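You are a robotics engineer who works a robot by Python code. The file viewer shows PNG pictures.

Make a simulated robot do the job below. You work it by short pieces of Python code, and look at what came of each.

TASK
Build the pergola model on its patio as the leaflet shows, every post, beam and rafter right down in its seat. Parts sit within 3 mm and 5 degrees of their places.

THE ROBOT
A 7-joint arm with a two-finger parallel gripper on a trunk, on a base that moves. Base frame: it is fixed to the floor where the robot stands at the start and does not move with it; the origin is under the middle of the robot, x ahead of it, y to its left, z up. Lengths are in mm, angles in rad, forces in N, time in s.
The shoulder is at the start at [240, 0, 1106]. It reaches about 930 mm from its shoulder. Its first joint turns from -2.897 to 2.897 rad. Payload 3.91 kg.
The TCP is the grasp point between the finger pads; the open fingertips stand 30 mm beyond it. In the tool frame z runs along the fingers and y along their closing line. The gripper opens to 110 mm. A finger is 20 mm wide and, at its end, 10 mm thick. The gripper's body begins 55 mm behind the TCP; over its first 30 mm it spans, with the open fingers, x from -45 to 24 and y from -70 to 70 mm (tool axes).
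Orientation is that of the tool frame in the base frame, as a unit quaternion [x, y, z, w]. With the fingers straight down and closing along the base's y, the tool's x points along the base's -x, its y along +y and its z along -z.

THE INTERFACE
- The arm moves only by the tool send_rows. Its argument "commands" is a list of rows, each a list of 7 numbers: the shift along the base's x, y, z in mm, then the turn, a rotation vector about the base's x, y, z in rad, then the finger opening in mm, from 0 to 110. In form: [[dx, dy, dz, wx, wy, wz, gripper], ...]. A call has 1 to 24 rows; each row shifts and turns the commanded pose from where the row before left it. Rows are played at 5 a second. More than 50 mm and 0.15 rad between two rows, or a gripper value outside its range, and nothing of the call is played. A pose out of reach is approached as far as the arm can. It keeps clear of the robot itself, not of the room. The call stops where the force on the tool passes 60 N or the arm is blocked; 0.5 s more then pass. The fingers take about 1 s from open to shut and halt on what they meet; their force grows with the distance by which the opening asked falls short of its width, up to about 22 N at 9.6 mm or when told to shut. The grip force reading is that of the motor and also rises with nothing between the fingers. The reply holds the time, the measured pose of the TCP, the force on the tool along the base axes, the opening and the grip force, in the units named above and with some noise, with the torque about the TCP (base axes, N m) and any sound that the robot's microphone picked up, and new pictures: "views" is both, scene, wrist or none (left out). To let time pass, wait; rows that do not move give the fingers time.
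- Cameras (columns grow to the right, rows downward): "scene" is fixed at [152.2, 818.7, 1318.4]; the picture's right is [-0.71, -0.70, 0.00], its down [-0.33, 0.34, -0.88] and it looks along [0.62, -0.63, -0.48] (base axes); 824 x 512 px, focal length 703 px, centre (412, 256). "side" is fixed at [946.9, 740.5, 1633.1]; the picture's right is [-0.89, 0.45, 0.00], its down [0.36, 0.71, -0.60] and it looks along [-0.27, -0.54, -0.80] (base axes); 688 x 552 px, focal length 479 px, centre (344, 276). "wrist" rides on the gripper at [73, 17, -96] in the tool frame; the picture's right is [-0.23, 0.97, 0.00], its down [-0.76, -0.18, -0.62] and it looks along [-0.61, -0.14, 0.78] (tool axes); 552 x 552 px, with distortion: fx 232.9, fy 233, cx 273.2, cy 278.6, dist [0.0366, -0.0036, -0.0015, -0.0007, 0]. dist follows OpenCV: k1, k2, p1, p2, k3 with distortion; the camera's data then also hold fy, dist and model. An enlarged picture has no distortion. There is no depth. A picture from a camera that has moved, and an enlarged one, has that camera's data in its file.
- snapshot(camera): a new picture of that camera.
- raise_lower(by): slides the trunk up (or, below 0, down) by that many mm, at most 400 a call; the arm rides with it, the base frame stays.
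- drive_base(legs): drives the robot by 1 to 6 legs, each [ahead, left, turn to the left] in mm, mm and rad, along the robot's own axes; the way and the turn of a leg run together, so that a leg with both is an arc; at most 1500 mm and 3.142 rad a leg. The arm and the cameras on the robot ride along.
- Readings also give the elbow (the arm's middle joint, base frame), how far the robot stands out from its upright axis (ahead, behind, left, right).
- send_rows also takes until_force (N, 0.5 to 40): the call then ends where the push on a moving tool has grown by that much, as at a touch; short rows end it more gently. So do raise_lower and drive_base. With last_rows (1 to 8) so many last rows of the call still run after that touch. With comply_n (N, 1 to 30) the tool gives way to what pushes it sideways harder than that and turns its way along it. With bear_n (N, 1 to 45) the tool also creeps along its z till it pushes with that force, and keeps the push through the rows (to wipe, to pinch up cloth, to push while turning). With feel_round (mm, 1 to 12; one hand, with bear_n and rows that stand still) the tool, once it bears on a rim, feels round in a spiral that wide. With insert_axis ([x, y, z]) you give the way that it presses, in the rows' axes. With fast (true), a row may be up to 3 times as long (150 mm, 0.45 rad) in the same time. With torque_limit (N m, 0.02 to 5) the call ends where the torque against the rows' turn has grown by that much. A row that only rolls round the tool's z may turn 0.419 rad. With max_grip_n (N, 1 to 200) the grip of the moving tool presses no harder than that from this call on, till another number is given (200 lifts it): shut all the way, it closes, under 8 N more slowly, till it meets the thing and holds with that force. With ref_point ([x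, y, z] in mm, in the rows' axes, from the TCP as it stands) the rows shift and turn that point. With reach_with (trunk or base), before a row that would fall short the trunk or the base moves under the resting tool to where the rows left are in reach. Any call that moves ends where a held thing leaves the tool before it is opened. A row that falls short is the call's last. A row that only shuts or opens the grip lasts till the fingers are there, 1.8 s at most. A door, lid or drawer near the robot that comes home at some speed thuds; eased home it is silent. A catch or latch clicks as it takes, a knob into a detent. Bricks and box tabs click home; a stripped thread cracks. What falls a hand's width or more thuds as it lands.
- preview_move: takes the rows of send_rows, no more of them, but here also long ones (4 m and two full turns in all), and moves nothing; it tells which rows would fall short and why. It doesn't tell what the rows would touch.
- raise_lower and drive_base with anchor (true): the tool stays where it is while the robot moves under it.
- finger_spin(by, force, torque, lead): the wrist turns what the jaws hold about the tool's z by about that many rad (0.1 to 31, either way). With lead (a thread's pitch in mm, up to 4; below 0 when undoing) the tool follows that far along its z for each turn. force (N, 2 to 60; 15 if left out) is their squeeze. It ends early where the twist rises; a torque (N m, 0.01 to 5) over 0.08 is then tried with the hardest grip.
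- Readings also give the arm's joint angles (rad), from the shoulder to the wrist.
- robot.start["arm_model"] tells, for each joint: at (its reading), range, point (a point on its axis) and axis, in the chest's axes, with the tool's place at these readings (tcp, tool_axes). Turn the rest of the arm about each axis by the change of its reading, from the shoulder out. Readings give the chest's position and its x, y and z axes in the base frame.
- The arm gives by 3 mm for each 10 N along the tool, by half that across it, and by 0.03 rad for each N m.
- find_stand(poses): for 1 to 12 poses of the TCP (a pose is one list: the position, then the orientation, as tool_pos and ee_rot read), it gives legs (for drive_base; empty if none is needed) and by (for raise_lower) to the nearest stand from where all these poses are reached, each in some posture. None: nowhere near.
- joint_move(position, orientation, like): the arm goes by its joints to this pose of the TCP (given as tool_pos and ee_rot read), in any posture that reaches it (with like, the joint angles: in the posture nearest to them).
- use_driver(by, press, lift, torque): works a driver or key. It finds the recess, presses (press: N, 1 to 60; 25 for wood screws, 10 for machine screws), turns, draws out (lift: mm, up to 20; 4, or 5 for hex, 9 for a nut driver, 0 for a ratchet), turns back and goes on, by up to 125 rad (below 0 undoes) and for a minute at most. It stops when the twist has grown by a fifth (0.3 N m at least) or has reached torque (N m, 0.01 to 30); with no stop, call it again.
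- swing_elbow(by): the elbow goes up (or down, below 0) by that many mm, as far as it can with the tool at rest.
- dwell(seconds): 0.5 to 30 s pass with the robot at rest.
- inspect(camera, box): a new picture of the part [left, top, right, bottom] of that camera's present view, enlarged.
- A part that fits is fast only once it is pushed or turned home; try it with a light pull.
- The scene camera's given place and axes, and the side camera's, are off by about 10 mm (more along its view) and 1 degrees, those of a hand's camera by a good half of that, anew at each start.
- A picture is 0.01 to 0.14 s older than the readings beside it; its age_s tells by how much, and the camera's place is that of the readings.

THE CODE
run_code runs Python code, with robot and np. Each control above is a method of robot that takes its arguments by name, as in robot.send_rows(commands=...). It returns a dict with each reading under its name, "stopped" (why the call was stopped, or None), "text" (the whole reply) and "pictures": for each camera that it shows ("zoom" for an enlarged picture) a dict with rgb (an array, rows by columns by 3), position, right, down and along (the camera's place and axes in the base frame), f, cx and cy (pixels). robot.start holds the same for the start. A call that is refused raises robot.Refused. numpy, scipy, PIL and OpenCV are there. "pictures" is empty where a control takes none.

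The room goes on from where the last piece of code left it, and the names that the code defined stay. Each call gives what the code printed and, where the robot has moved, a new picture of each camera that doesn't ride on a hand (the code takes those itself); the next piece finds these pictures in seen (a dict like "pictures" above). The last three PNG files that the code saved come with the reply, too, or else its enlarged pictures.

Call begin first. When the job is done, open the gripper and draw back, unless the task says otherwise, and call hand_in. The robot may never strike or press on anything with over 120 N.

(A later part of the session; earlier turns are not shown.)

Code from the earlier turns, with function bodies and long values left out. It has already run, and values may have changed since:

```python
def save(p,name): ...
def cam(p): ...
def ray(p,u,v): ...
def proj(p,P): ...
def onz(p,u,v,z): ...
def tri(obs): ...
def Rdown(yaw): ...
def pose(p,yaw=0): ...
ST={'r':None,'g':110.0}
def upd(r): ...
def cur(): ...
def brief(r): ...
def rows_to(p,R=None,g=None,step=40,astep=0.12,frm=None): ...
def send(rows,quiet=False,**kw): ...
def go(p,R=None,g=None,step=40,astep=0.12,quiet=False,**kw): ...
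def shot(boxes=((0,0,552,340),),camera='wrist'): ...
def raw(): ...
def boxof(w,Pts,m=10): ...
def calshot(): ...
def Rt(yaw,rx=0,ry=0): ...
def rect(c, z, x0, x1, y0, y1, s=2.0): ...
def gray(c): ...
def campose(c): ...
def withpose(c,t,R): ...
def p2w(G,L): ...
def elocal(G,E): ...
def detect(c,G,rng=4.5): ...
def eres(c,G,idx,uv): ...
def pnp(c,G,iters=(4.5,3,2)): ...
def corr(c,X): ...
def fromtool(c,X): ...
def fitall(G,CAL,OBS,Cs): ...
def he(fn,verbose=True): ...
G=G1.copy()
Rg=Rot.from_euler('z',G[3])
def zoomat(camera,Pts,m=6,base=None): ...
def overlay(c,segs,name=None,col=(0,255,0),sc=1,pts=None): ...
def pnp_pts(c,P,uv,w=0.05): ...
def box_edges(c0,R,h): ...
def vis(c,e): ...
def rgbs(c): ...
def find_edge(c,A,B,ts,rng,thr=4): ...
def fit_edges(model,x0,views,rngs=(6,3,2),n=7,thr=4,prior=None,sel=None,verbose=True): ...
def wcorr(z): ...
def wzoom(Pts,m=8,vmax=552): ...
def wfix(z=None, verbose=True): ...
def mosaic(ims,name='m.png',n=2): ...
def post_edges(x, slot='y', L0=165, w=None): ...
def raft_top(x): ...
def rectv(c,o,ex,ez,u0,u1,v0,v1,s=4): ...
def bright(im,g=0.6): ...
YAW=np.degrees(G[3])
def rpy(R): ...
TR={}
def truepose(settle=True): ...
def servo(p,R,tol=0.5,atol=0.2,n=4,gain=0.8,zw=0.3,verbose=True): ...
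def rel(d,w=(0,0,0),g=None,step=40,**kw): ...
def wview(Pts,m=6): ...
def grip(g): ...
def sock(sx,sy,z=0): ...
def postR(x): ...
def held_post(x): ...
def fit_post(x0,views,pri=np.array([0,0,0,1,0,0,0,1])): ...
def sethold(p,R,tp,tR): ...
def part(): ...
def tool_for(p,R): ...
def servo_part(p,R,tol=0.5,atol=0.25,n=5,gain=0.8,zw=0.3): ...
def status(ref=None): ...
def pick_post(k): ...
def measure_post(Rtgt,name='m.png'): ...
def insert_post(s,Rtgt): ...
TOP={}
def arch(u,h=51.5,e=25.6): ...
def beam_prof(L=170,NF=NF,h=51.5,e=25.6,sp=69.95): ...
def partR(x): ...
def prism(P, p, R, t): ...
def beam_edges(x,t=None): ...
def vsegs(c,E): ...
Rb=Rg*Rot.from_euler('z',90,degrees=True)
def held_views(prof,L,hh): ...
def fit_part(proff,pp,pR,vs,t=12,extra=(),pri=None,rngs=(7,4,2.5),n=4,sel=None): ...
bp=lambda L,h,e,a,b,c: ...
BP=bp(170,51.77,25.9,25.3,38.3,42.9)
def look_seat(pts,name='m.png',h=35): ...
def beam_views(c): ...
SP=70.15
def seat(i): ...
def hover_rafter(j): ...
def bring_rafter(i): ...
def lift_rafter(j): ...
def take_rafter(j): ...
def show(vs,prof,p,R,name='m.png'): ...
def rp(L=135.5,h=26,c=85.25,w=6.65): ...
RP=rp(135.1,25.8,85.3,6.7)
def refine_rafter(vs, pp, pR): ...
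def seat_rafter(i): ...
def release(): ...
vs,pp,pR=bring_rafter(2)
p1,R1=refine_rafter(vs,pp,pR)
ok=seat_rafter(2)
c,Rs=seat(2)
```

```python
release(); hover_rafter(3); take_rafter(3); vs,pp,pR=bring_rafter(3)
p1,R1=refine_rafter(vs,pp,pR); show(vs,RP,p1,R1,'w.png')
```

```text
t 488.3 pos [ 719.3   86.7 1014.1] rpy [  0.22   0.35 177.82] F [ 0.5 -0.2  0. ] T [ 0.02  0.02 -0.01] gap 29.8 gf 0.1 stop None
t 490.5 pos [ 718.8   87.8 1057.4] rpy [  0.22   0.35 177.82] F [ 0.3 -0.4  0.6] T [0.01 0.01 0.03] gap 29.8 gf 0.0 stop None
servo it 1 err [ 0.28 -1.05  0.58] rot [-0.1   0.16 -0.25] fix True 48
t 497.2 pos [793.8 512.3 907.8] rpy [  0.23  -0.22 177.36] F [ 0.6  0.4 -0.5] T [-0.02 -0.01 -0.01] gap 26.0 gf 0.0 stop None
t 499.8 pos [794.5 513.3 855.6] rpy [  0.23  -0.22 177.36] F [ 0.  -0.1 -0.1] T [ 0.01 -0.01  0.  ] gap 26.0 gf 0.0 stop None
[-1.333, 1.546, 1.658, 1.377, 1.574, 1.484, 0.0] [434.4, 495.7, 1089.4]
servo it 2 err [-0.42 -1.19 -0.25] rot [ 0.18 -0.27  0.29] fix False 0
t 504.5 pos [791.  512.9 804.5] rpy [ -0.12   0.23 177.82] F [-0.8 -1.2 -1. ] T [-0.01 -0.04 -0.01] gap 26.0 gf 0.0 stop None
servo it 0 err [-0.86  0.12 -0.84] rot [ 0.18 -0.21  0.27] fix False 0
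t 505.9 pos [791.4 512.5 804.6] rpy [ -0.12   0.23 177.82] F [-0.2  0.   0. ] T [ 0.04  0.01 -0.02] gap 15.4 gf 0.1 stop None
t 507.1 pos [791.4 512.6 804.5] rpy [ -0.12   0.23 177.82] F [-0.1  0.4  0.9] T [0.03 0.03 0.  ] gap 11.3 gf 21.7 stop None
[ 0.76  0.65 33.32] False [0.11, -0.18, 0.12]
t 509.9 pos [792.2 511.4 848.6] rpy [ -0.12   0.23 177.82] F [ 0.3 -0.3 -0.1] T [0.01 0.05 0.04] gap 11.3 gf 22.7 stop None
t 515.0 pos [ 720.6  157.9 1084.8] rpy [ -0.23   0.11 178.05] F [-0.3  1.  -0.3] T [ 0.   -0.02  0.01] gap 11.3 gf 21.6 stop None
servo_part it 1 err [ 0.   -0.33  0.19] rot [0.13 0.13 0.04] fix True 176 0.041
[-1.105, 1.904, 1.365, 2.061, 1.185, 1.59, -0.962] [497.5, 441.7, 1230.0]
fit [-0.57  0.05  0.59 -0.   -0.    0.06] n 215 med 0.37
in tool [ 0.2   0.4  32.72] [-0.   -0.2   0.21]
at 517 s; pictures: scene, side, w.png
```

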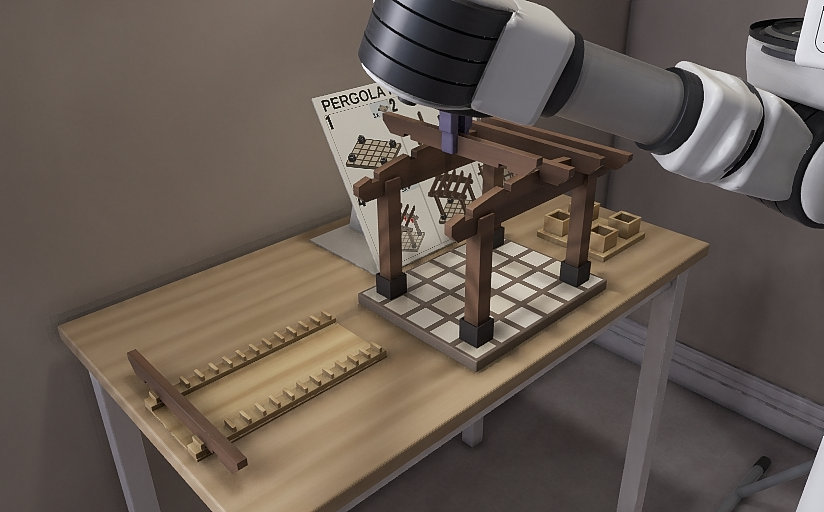

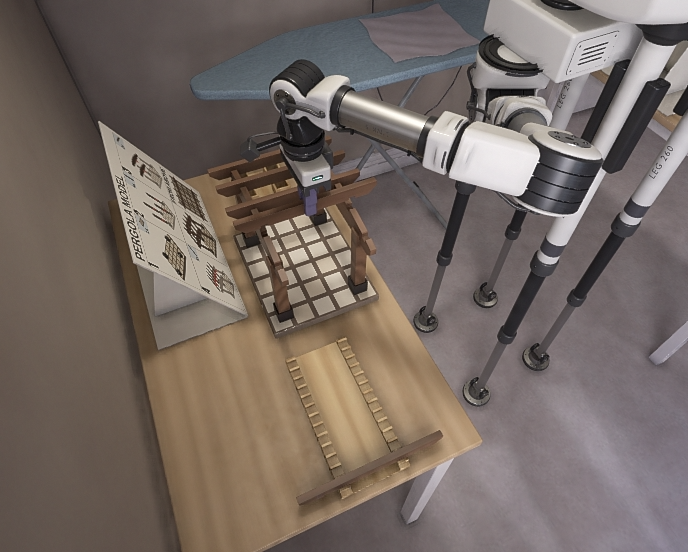

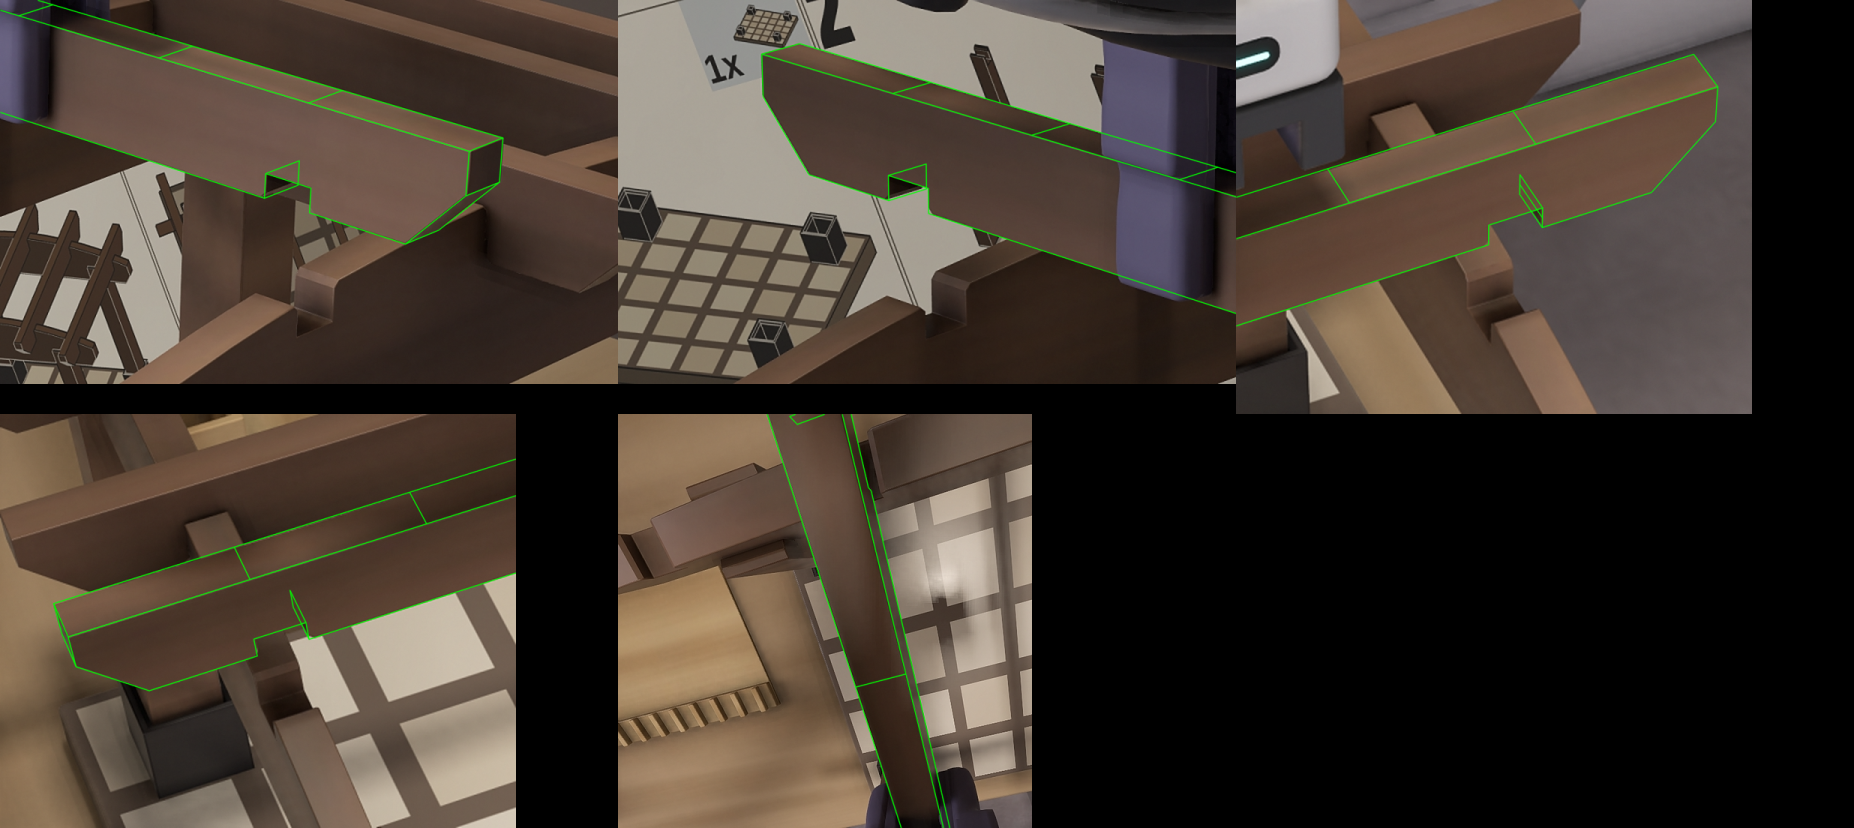

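```python
ok=seat_rafter(3); print(ok)
c,Rs=seat(3); _=look_seat([c+Rs.apply([a,0,0]) for a in(85,-85)],h=30)
if ok:
    release(); hover_rafter(4); take_rafter(4); vs,pp,pR=bring_rafter(4)
    p1,R1=refine_rafter(vs,pp,pR); show(vs,RP,p1,R1,'w.png')
```

```text
servo_part it 1 err [-0.21 -0.36 -0.76] rot [-0.03 -0.22  0.1 ] fix True 177 0.035
t 520.9 pos [ 723.1  155.9 1013.7] rpy [  0.11   0.23 178.05] F [-0.3  0.8  0.5] T [ 0.02  0.09 -0.01] gap 11.3 gf 22.3 stop None
part [ 0.52 -0.3   5.37] rot [-0.07 -0.11  0.12] F [-0.19  0.49  0.14] T [ 0.03  0.07 -0.06] gap 11.3 fix True 178
t 523.8 pos [ 722.4  156.9 1007.9] rpy [  0.11   0.12 177.94] F [ 0.1  0.6 -0.2] T [ 0.01 -0.02 -0.04] gap 11.3 gf 22.0 stop stopped in row 9: the force on the tool changed by as much as was asked; the commanded pose now lies on the row's line, as far along as the tool got
part [0.83 0.14 0.45] rot [-0.12  0.02  0.05] F [-0.25 -0.33  0.69] T [-0.01 -0.01 -0.06] gap 11.3 fix True 177
True
t 525.4 pos [ 725.1  157.7 1007.1] rpy [  0.11   0.12 177.94] F [-0.6 -1.   0.2] T [-0.02  0.02  0.01] gap 30.2 gf 0.1 stop None
t 527.7 pos [ 723.3  156.3 1053. ] rpy [  0.23   0.12 177.94] F [ 0.7 -0.7 -0.8] T [-0.01 -0.01  0.01] gap 30.2 gf 0.0 stop None
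servo it 1 err [-0.12 -0.54  0.47] rot [-0.19 -0.2  -0.06] fix False 16
t 534.0 pos [794.3 550.7 909.1] rpy [  0.22   0.23 177.48] F [-0.3  0.9 -0.9] T [ 0.04  0.02 -0.05] gap 26.2 gf 0.0 stop None
t 536.6 pos [794.5 553.3 854.4] rpy [  0.22   0.23 177.48] F [ 0.3 -0.4  0.6] T [ 0.02 -0.02 -0.01] gap 26.2 gf 0.0 stop None
[-1.323, 1.511, 1.623, 1.25, 1.607, 1.499, 0.115] [435.6, 492.0, 1087.7]
servo it 2 err [-0.11 -0.97 -0.19] rot [ 0.23  0.18 -0.06] fix False 0
t 541.2 pos [793.3 551.2 807. ] rpy [ -0.22  -0.23 177.59] F [ 0.3  0.5 -0.3] T [0.   0.   0.01] gap 26.2 gf 0.1 stop None
servo it 0 err [-0.54 -0.73  0.95] rot [ 0.21  0.24 -0.02] fix False 0
t 542.7 pos [793.1 551.4 807. ] rpy [  0.     0.   177.48] F [ 0.7  1.5 -0.3] T [-0.01 -0.01  0.01] gap 15.1 gf 0.0 stop None
t 543.7 pos [793.1 551.4 807. ] rpy [  0.     0.   177.48] F [0.8 0.3 0.2] T [ 0.01 -0.02 -0.02] gap 10.9 gf 21.5 stop None
[ 1.03 -0.85 34.8 ] False [-0.05, -0.26, 0.37]
t 546.5 pos [792.8 553.9 851.6] rpy [  0.     0.   177.48] F [-0.3  0.2  0. ] T [-0.01  0.05 -0.04] gap 10.9 gf 22.1 stop None
t 551.3 pos [ 723.8  225.8 1085.3] rpy [  0.     0.   177.48] F [ 0.6 -0.2 -0.5] T [ 0.02 -0.03 -0.03] gap 10.9 gf 22.1 stop None
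servo_part it 1 err [0.03 0.59 0.11] rot [0.15 0.03 0.18] fix True 188 0.04
[-1.25, 1.838, 1.379, 2.047, 1.248, 1.613, -0.794] [457.5, 470.0, 1210.5]
fit [-0.85  0.3   0.41 -0.    0.04 -0.08] n 225 med 0.34
in tool [ 0.19  0.15 34.39] [-0.   -0.06  0.03]
at 554 s; pictures: scene, side, m.png, w.png
```

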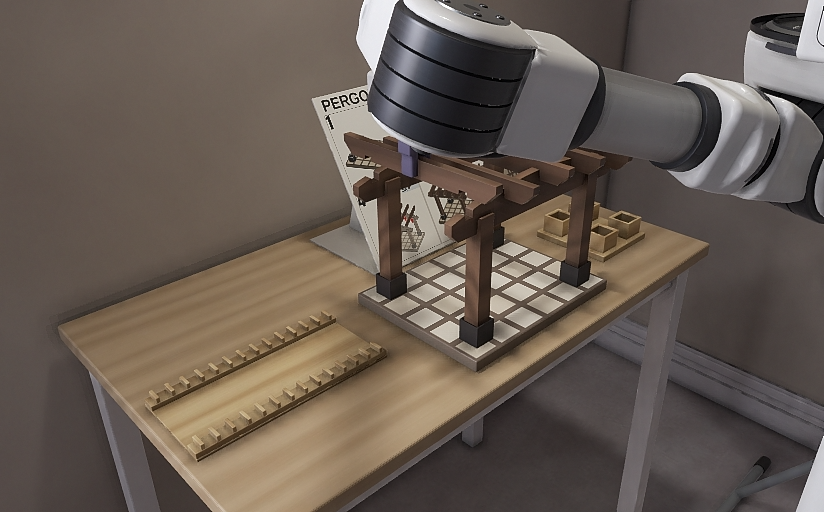

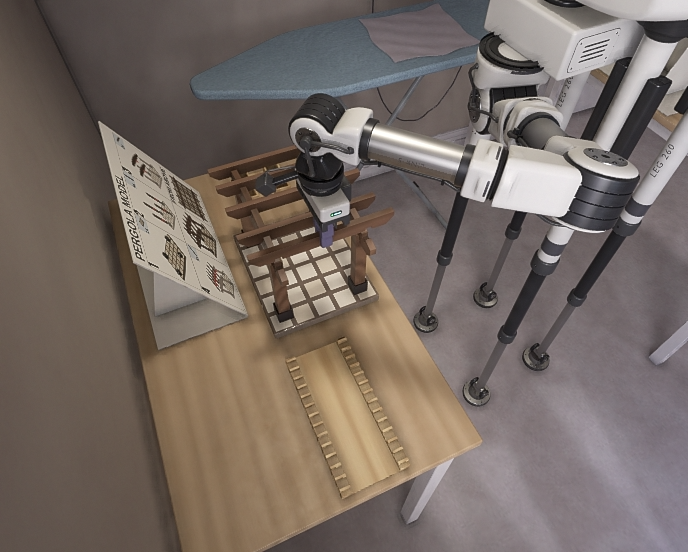

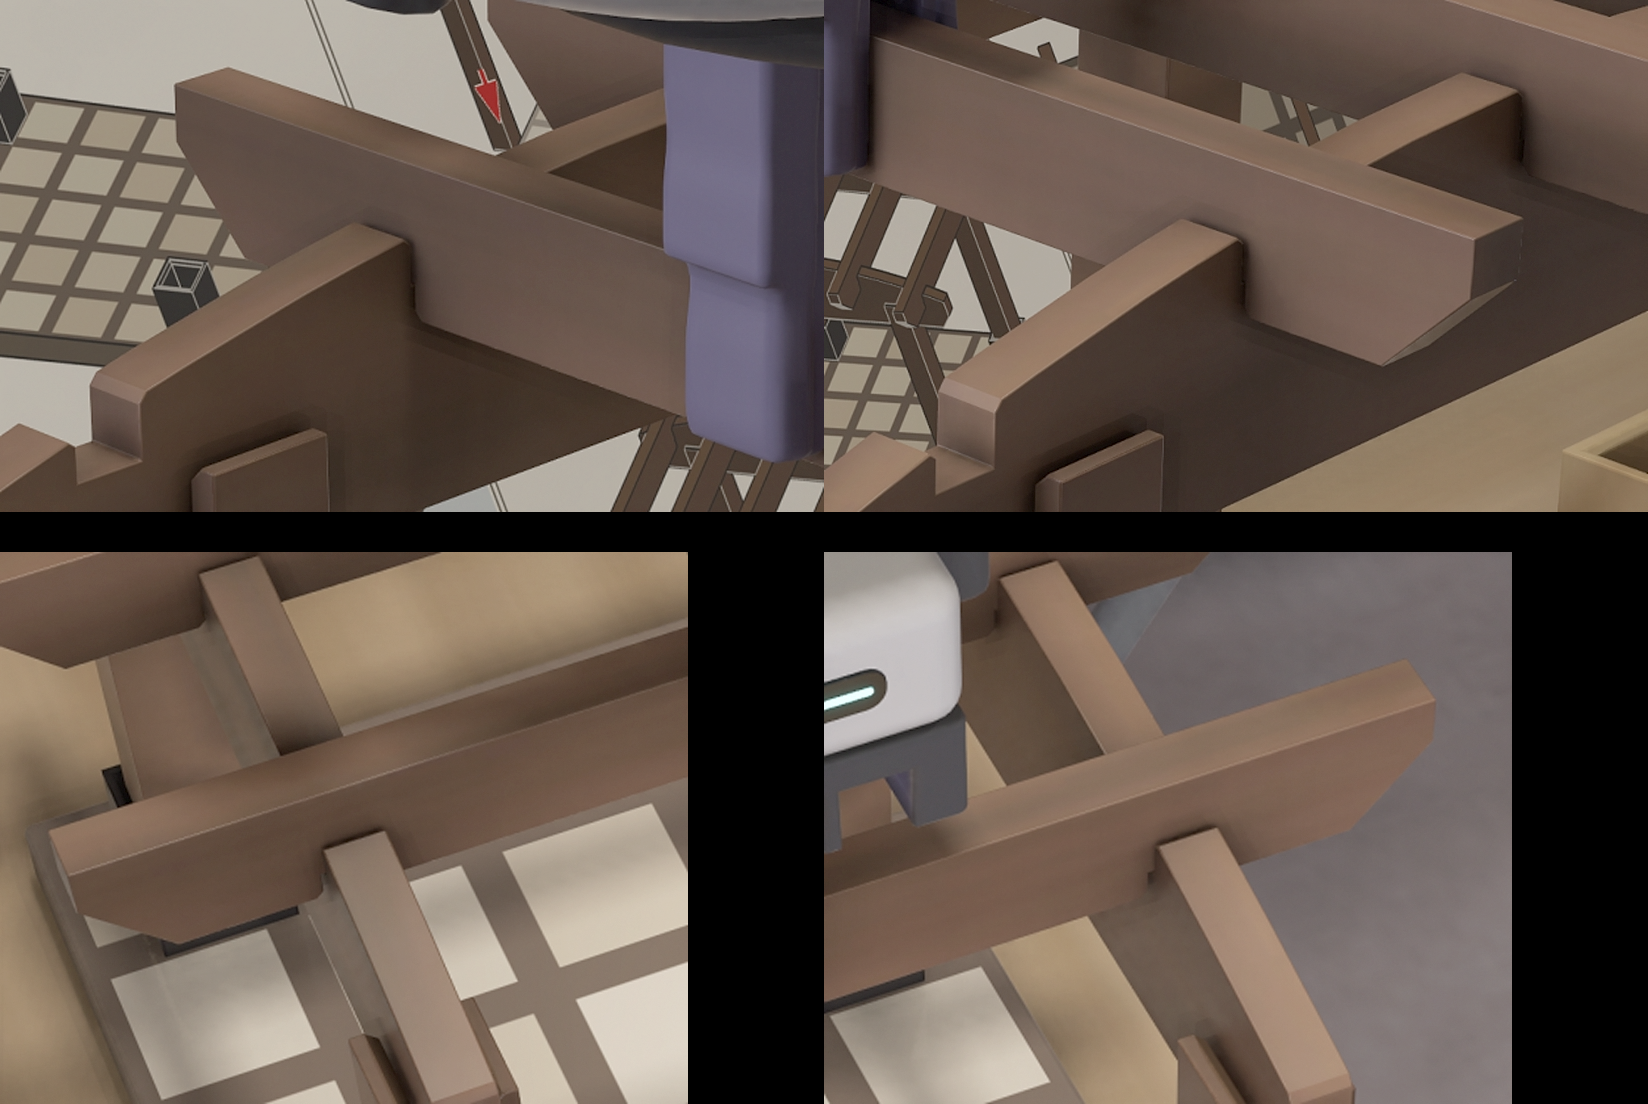

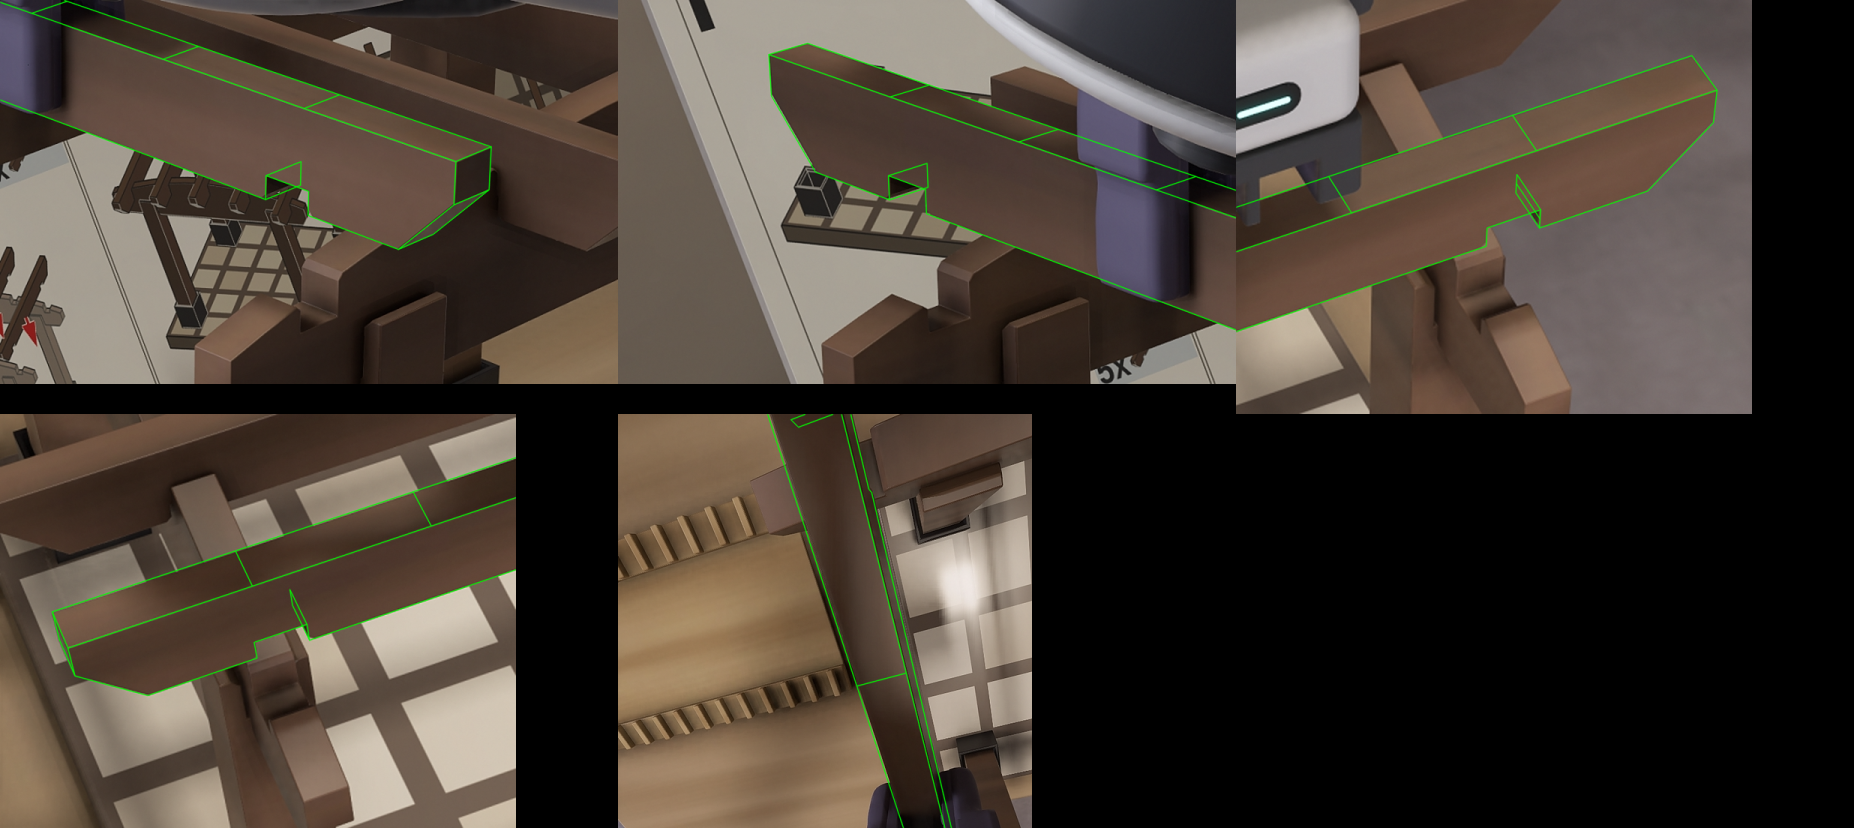

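```python
ok=seat_rafter(4); print(ok)
c,Rs=seat(4); _=look_seat([c+Rs.apply([a,0,0]) for a in(85,-85)],h=30)
```

```text
servo_part it 2 err [ 0.    0.09 -0.28] rot [0.1  0.07 0.1 ] fix True 183 0.036
t 557.9 pos [ 725.9  228.8 1002.9] rpy [ -0.     0.11 177.94] F [0.4 0.3 0.6] T [-0.01 -0.02 -0.02] gap 10.9 gf 22.1 stop None
part [0.93 1.26 6.83] rot [0.1  0.09 0.17] F [-0.68 -0.09 -0.81] T [0.01 0.04 0.02] gap 10.9 fix True 175
False
at 558 s; pictures: scene, side, m.png
```

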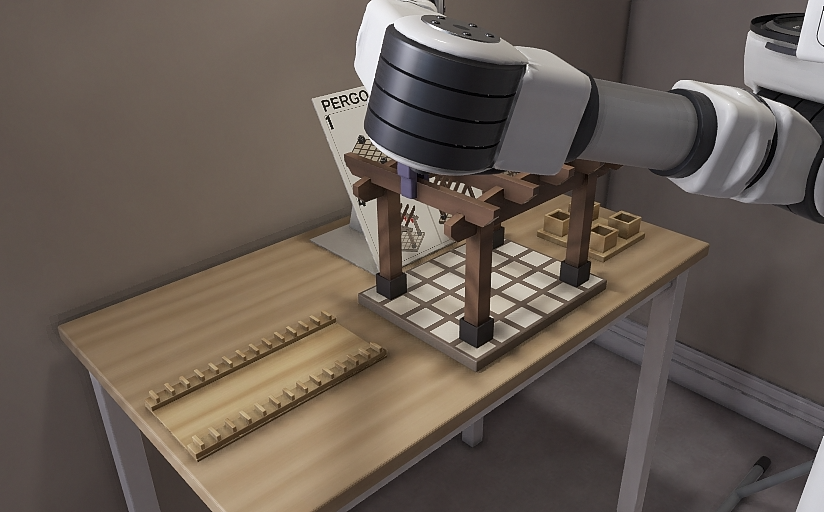

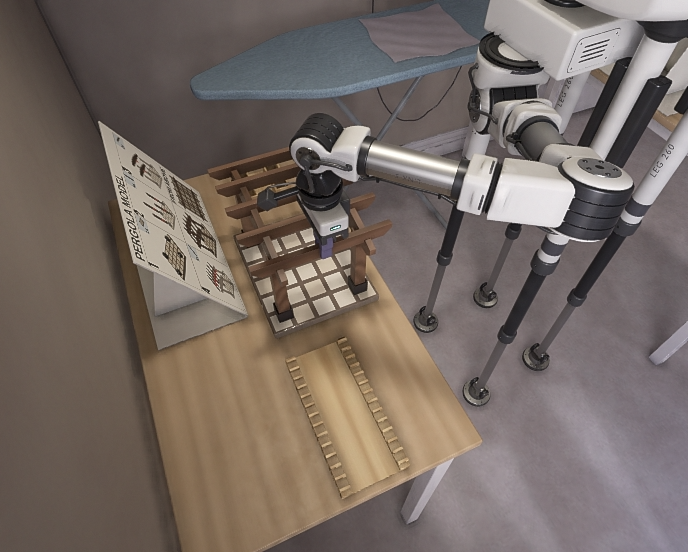

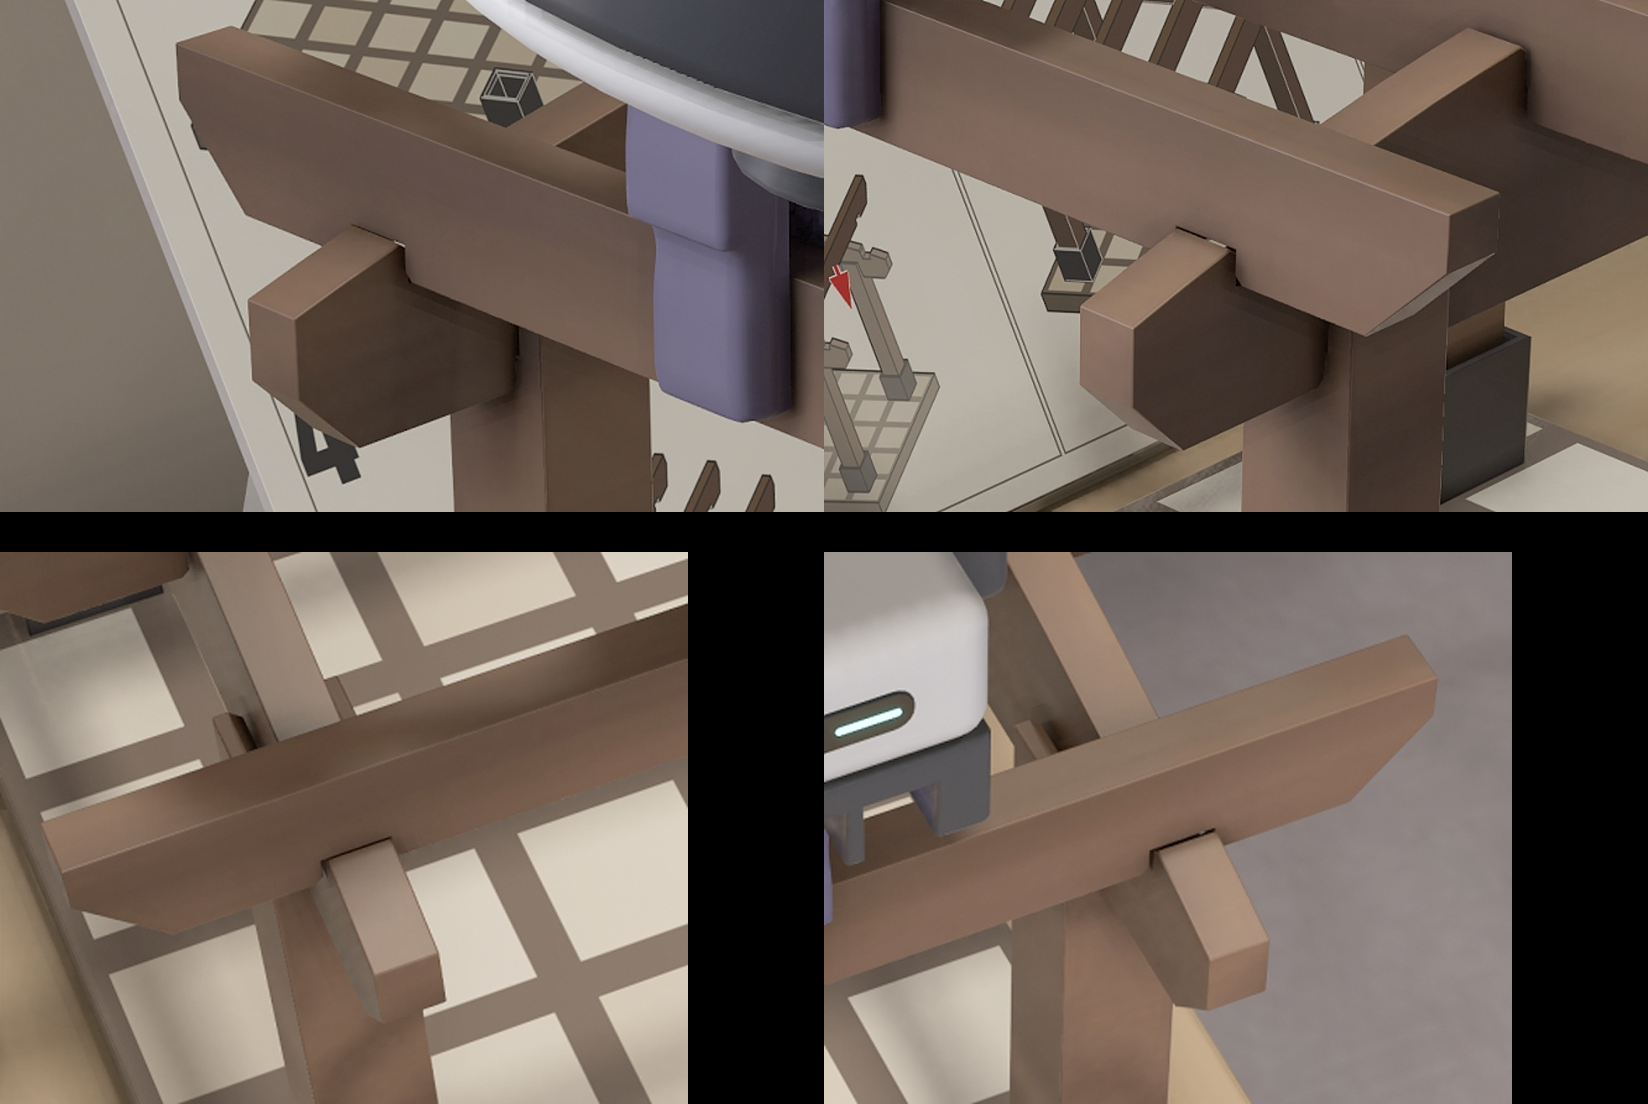

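```python
r=send([[-0.7,-1.0,0,0,0,0,0],[0,0,0,0,0,0,0]]); status(c)
e=(part()[0]-c)[:2]
if np.linalg.norm(e)>0.9:
    r=send([[-0.6*e[0],-0.6*e[1],0,0,0,0,0],[0,0,0,0,0,0,0]]); status(c); e=(part()[0]-c)[:2]
if np.linalg.norm(e)<1.3:
    r=rel((0,0,-13),step=1,until_force=6); status(c)
_=look_seat([c+Rs.apply([a,0,0]) for a in(85,-85)],h=30)
```

```text
t 559.0 pos [ 725.2  225.  1004.1] rpy [ -0.12   0.11 177.82] F [-0.1 -0.3 -0.6] T [ 0.02 -0.01  0.  ] gap 10.9 gf 21.7 stop None
part [ 0.64 -0.4   7.66] rot [0.16 0.07 0.14] F [-0.41  0.2  -0.43] T [-0.02 -0.03 -0.03] gap 10.9 fix True 177
t 562.2 pos [726.1 226.5 996.3] rpy [ -0.     0.11 177.94] F [-0.3  0.4  1.3] T [ 0.   -0.05  0.02] gap 10.9 gf 22.6 stop stopped in row 11: the force on the tool changed by as much as was asked; the commanded pose now lies on the row's line, as far along as the tool got
part [0.47 0.33 0.3 ] rot [0.12 0.   0.17] F [-0.11  0.29  0.31] T [-0.03 -0.04 -0.01] gap 10.9 fix True 179
at 563 s; pictures: scene, side, m.png
```

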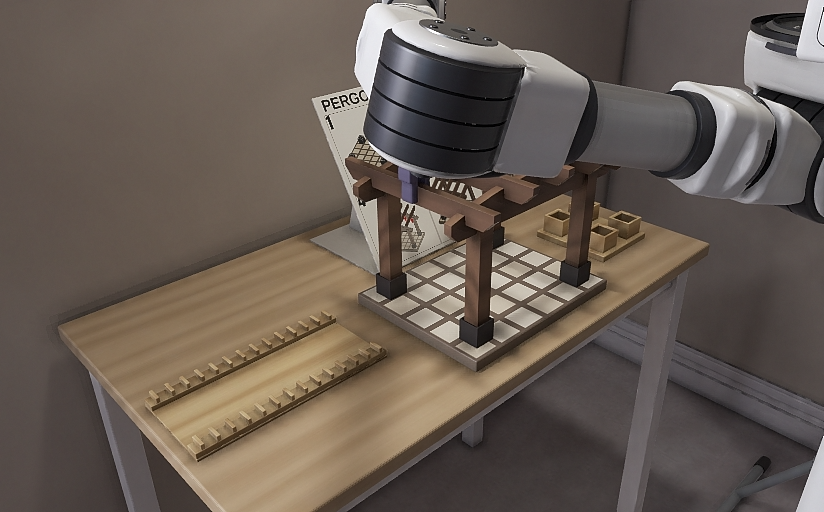

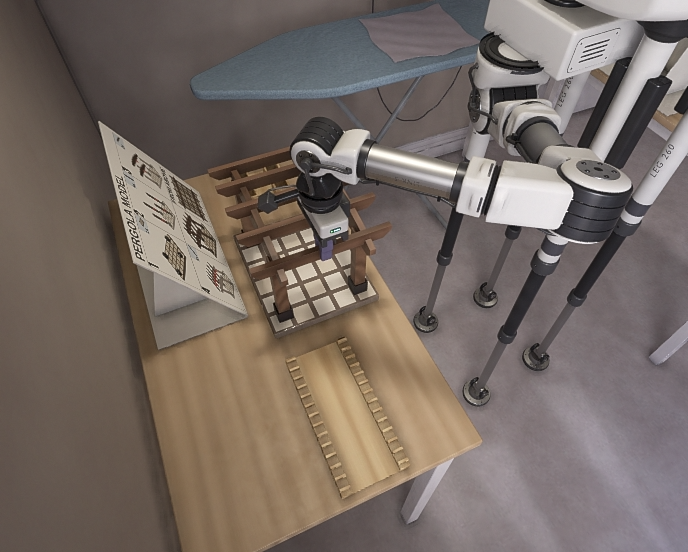

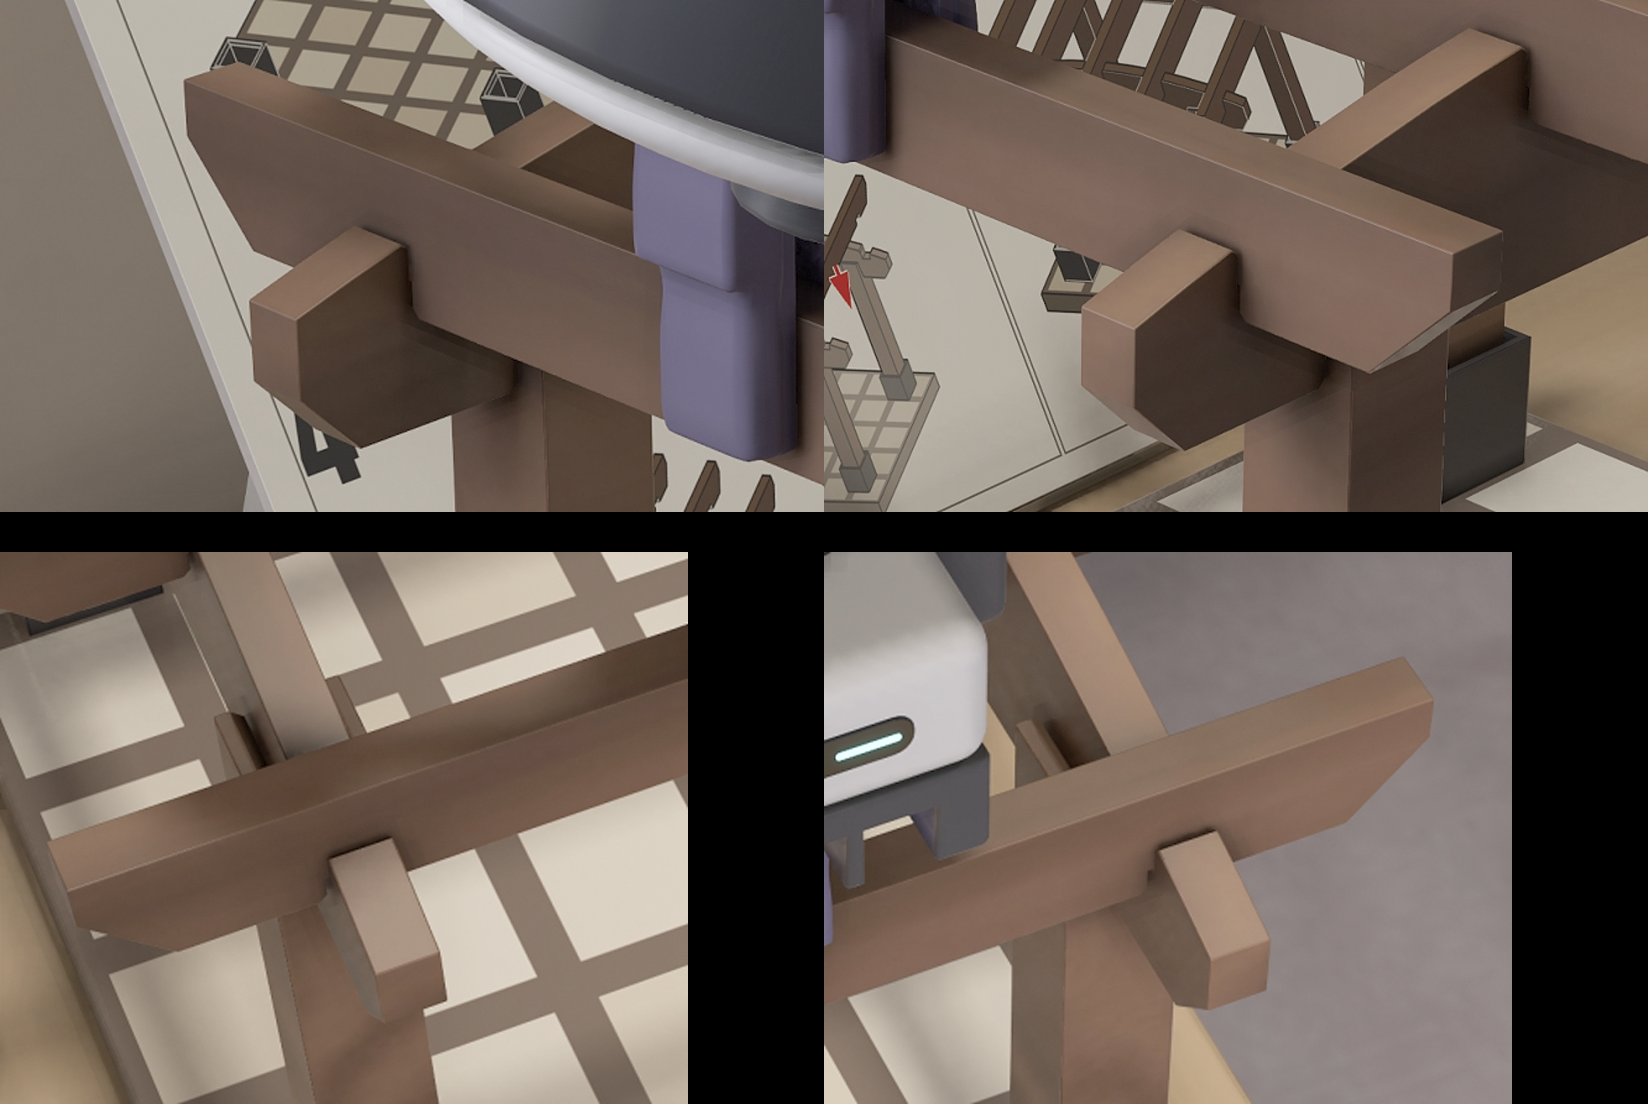

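```python
release()
go((720,110,1190),Rt(180+YAW),g=110); truepose(); print(TR['ok'],TR['n'])
allp=p2w(G,[[a,b,z] for a in(-140,140) for b in(-175,175) for z in(160,230)])
top=wview(allp)
go((650,-230,1170),Rt(90)); upd(robot.dwell(seconds=3)); print(ST['r']['elbow'])
print('rafters (shift from nominal place in mm; roll pitch yaw in deg)')
for i in range(5):
    c=p2w(G,[0,(i-2)*SP,163.2+[25.3,38.3,42.9,38.3,25.3][i]-6])[0]
    vs=[zoomat(cn,[c+Rg.apply([a*u,0,z]) for u in(20,140) for z in(-5,30)],4) for cn in('scene','side') for a in(-1,1)]+[top]
    fit_part(lambda:RP,c,Rg,vs,rngs=(5,3,2),n=5,pri=np.array([0,0,0,3,0,0]))
print('beams')
for sx in(1,-1):
    c=p2w(G,[85.2*sx,0,163.2])[0]; fit_part(lambda:BP,c,Rb,beam_views(c)+[top],rngs=(4,2.5,2))
print('posts')
for k in TOP:
    s_=sock(*k); vs=[zoomat(cn,[s_+[a,b,z] for a in(-16,16) for b in(-16,16) for z in(30,190)]) for cn in('scene','side')]
    x=fit_edges(lambda x:post_edges(x,'y',150),np.r_[sock(*k,185.2),YAW,23.8,0,0],vs,rngs=(4,2.5),prior=np.array([0,0,.5,1,5,1,1]),verbose=False)
    print(k,Rg.inv().apply(x[:3]-sock(*k,185.2)),x[3]-YAW,x[5:])
full=p2w(G,[[a,b,z] for a in(-140,140) for b in(-175,175) for z in(-15,230)])
save(top,'a.png'); save(zoomat('scene',full,0),'b.png'); save(zoomat('side',full,0),'c.png')
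```

```text
t 563.9 pos [726.  225.5 996.6] rpy [ -0.     0.11 177.94] F [0.5 0.9 0.4] T [0.01 0.05 0.01] gap 30.2 gf 0.1 stop None
t 566.1 pos [ 726.1  226.5 1040.9] rpy [ -0.     0.11 177.82] F [ 0.  -0.2 -0.5] T [ 0.01 -0.01 -0.02] gap 30.2 gf 0.0 stop None
t 568.4 pos [ 720.   110.3 1189.9] rpy [  0.12  -0.11 177.59] F [ 0.   0.1 -0.5] T [-0.04  0.04  0.01] gap 109.7 gf 0.1 stop None
True 217
t 572.0 pos [ 651.4 -230.  1170. ] rpy [ 0.16 -0.16 89.84] F [0.3 0.  0.3] T [ 0.01 -0.01  0.  ] gap 109.7 gf 0.0 stop None
[638.1, 115.3, 1267.6]
rafters (shift from nominal place in mm; roll pitch yaw in deg)
fit [-0.22 -1.23  0.13 -1.37 -0.07  0.22] n 195 med 0.28
fit [-0.11 -0.4   0.51 -0.4   0.03 -0.13] n 205 med 0.28
fit [-0.3  -0.14  0.39 -0.68  0.06  0.01] n 232 med 0.27
fit [ 0.02 -0.24  0.62 -0.54  0.04  0.12] n 263 med 0.26
fit [-0.03 -0.66  0.41 -0.39  0.04  0.07] n 284 med 0.3
beams
fit [ 0.18 -0.3   0.21 -0.13  0.04  0.11] n 272 med 0.44
fit [-0.33  0.15  0.21  0.13  0.05  0.  ] n 280 med 0.35
posts
(-1, -1) [-0.45 -0.29 -1.11] 0.4094216738677685 [-0.02 -0.12]
(-1, 1) [-0.3  -0.4  -0.38] 0.031478782584896337 [ 0.2  -0.12]
(1, -1) [-0.16  0.2  -1.59] 1.7690094574657493 [-0.12  0.04]
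(1, 1) [ 0.05 -0.09 -0.57] 0.41548112996628817 [ 0.05 -0.01]
at 575 s; pictures: scene, side, a.png, b.png, c.png
```

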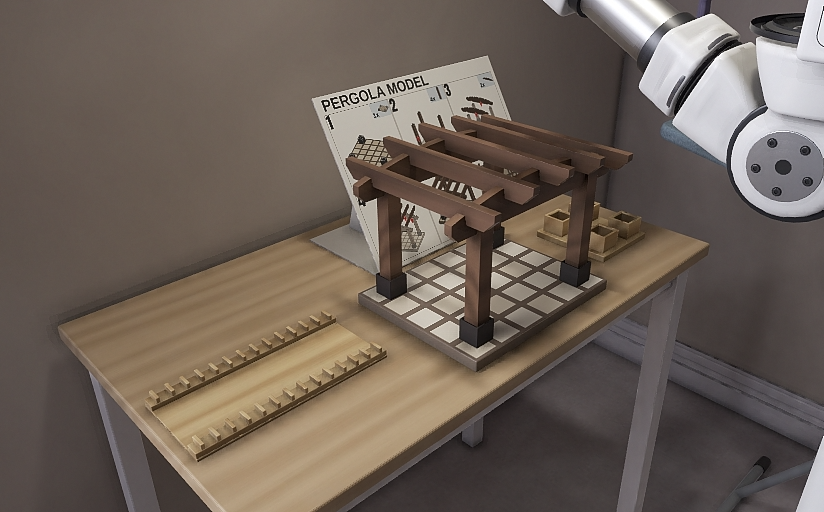

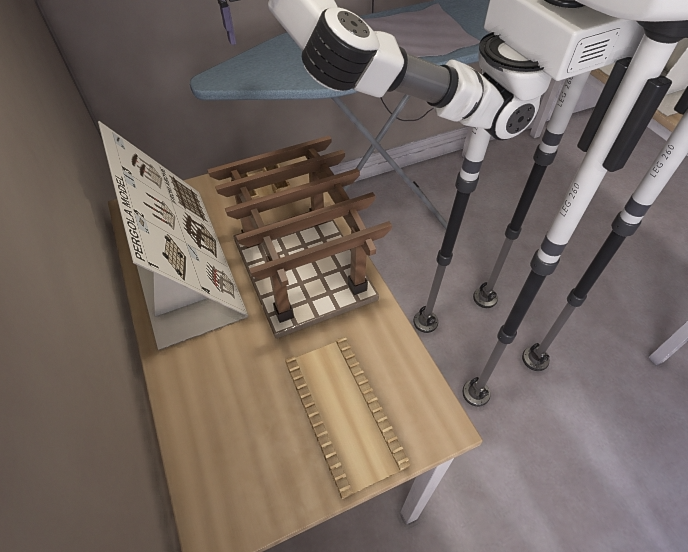

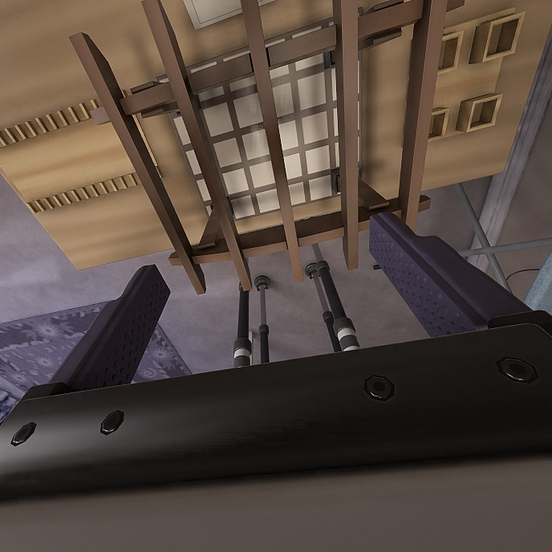

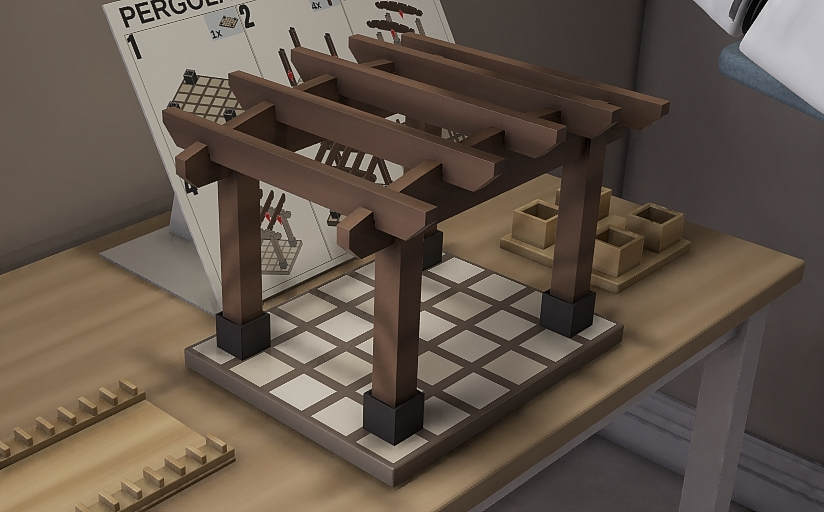

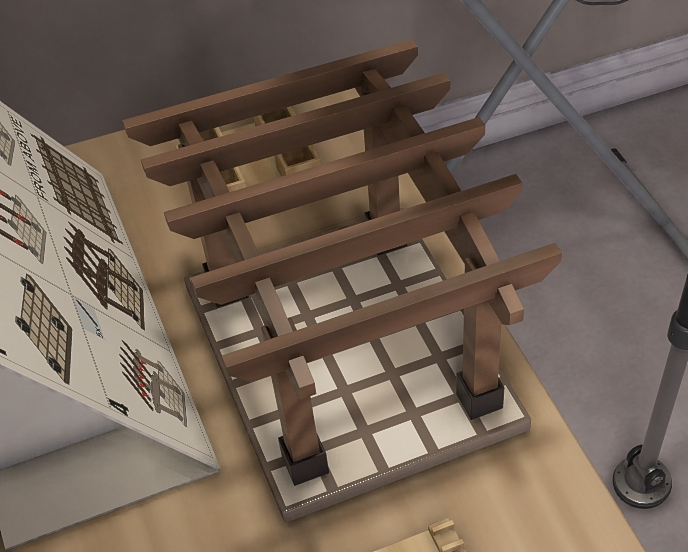

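Request:
hand_in()

```text
Handed in.
```

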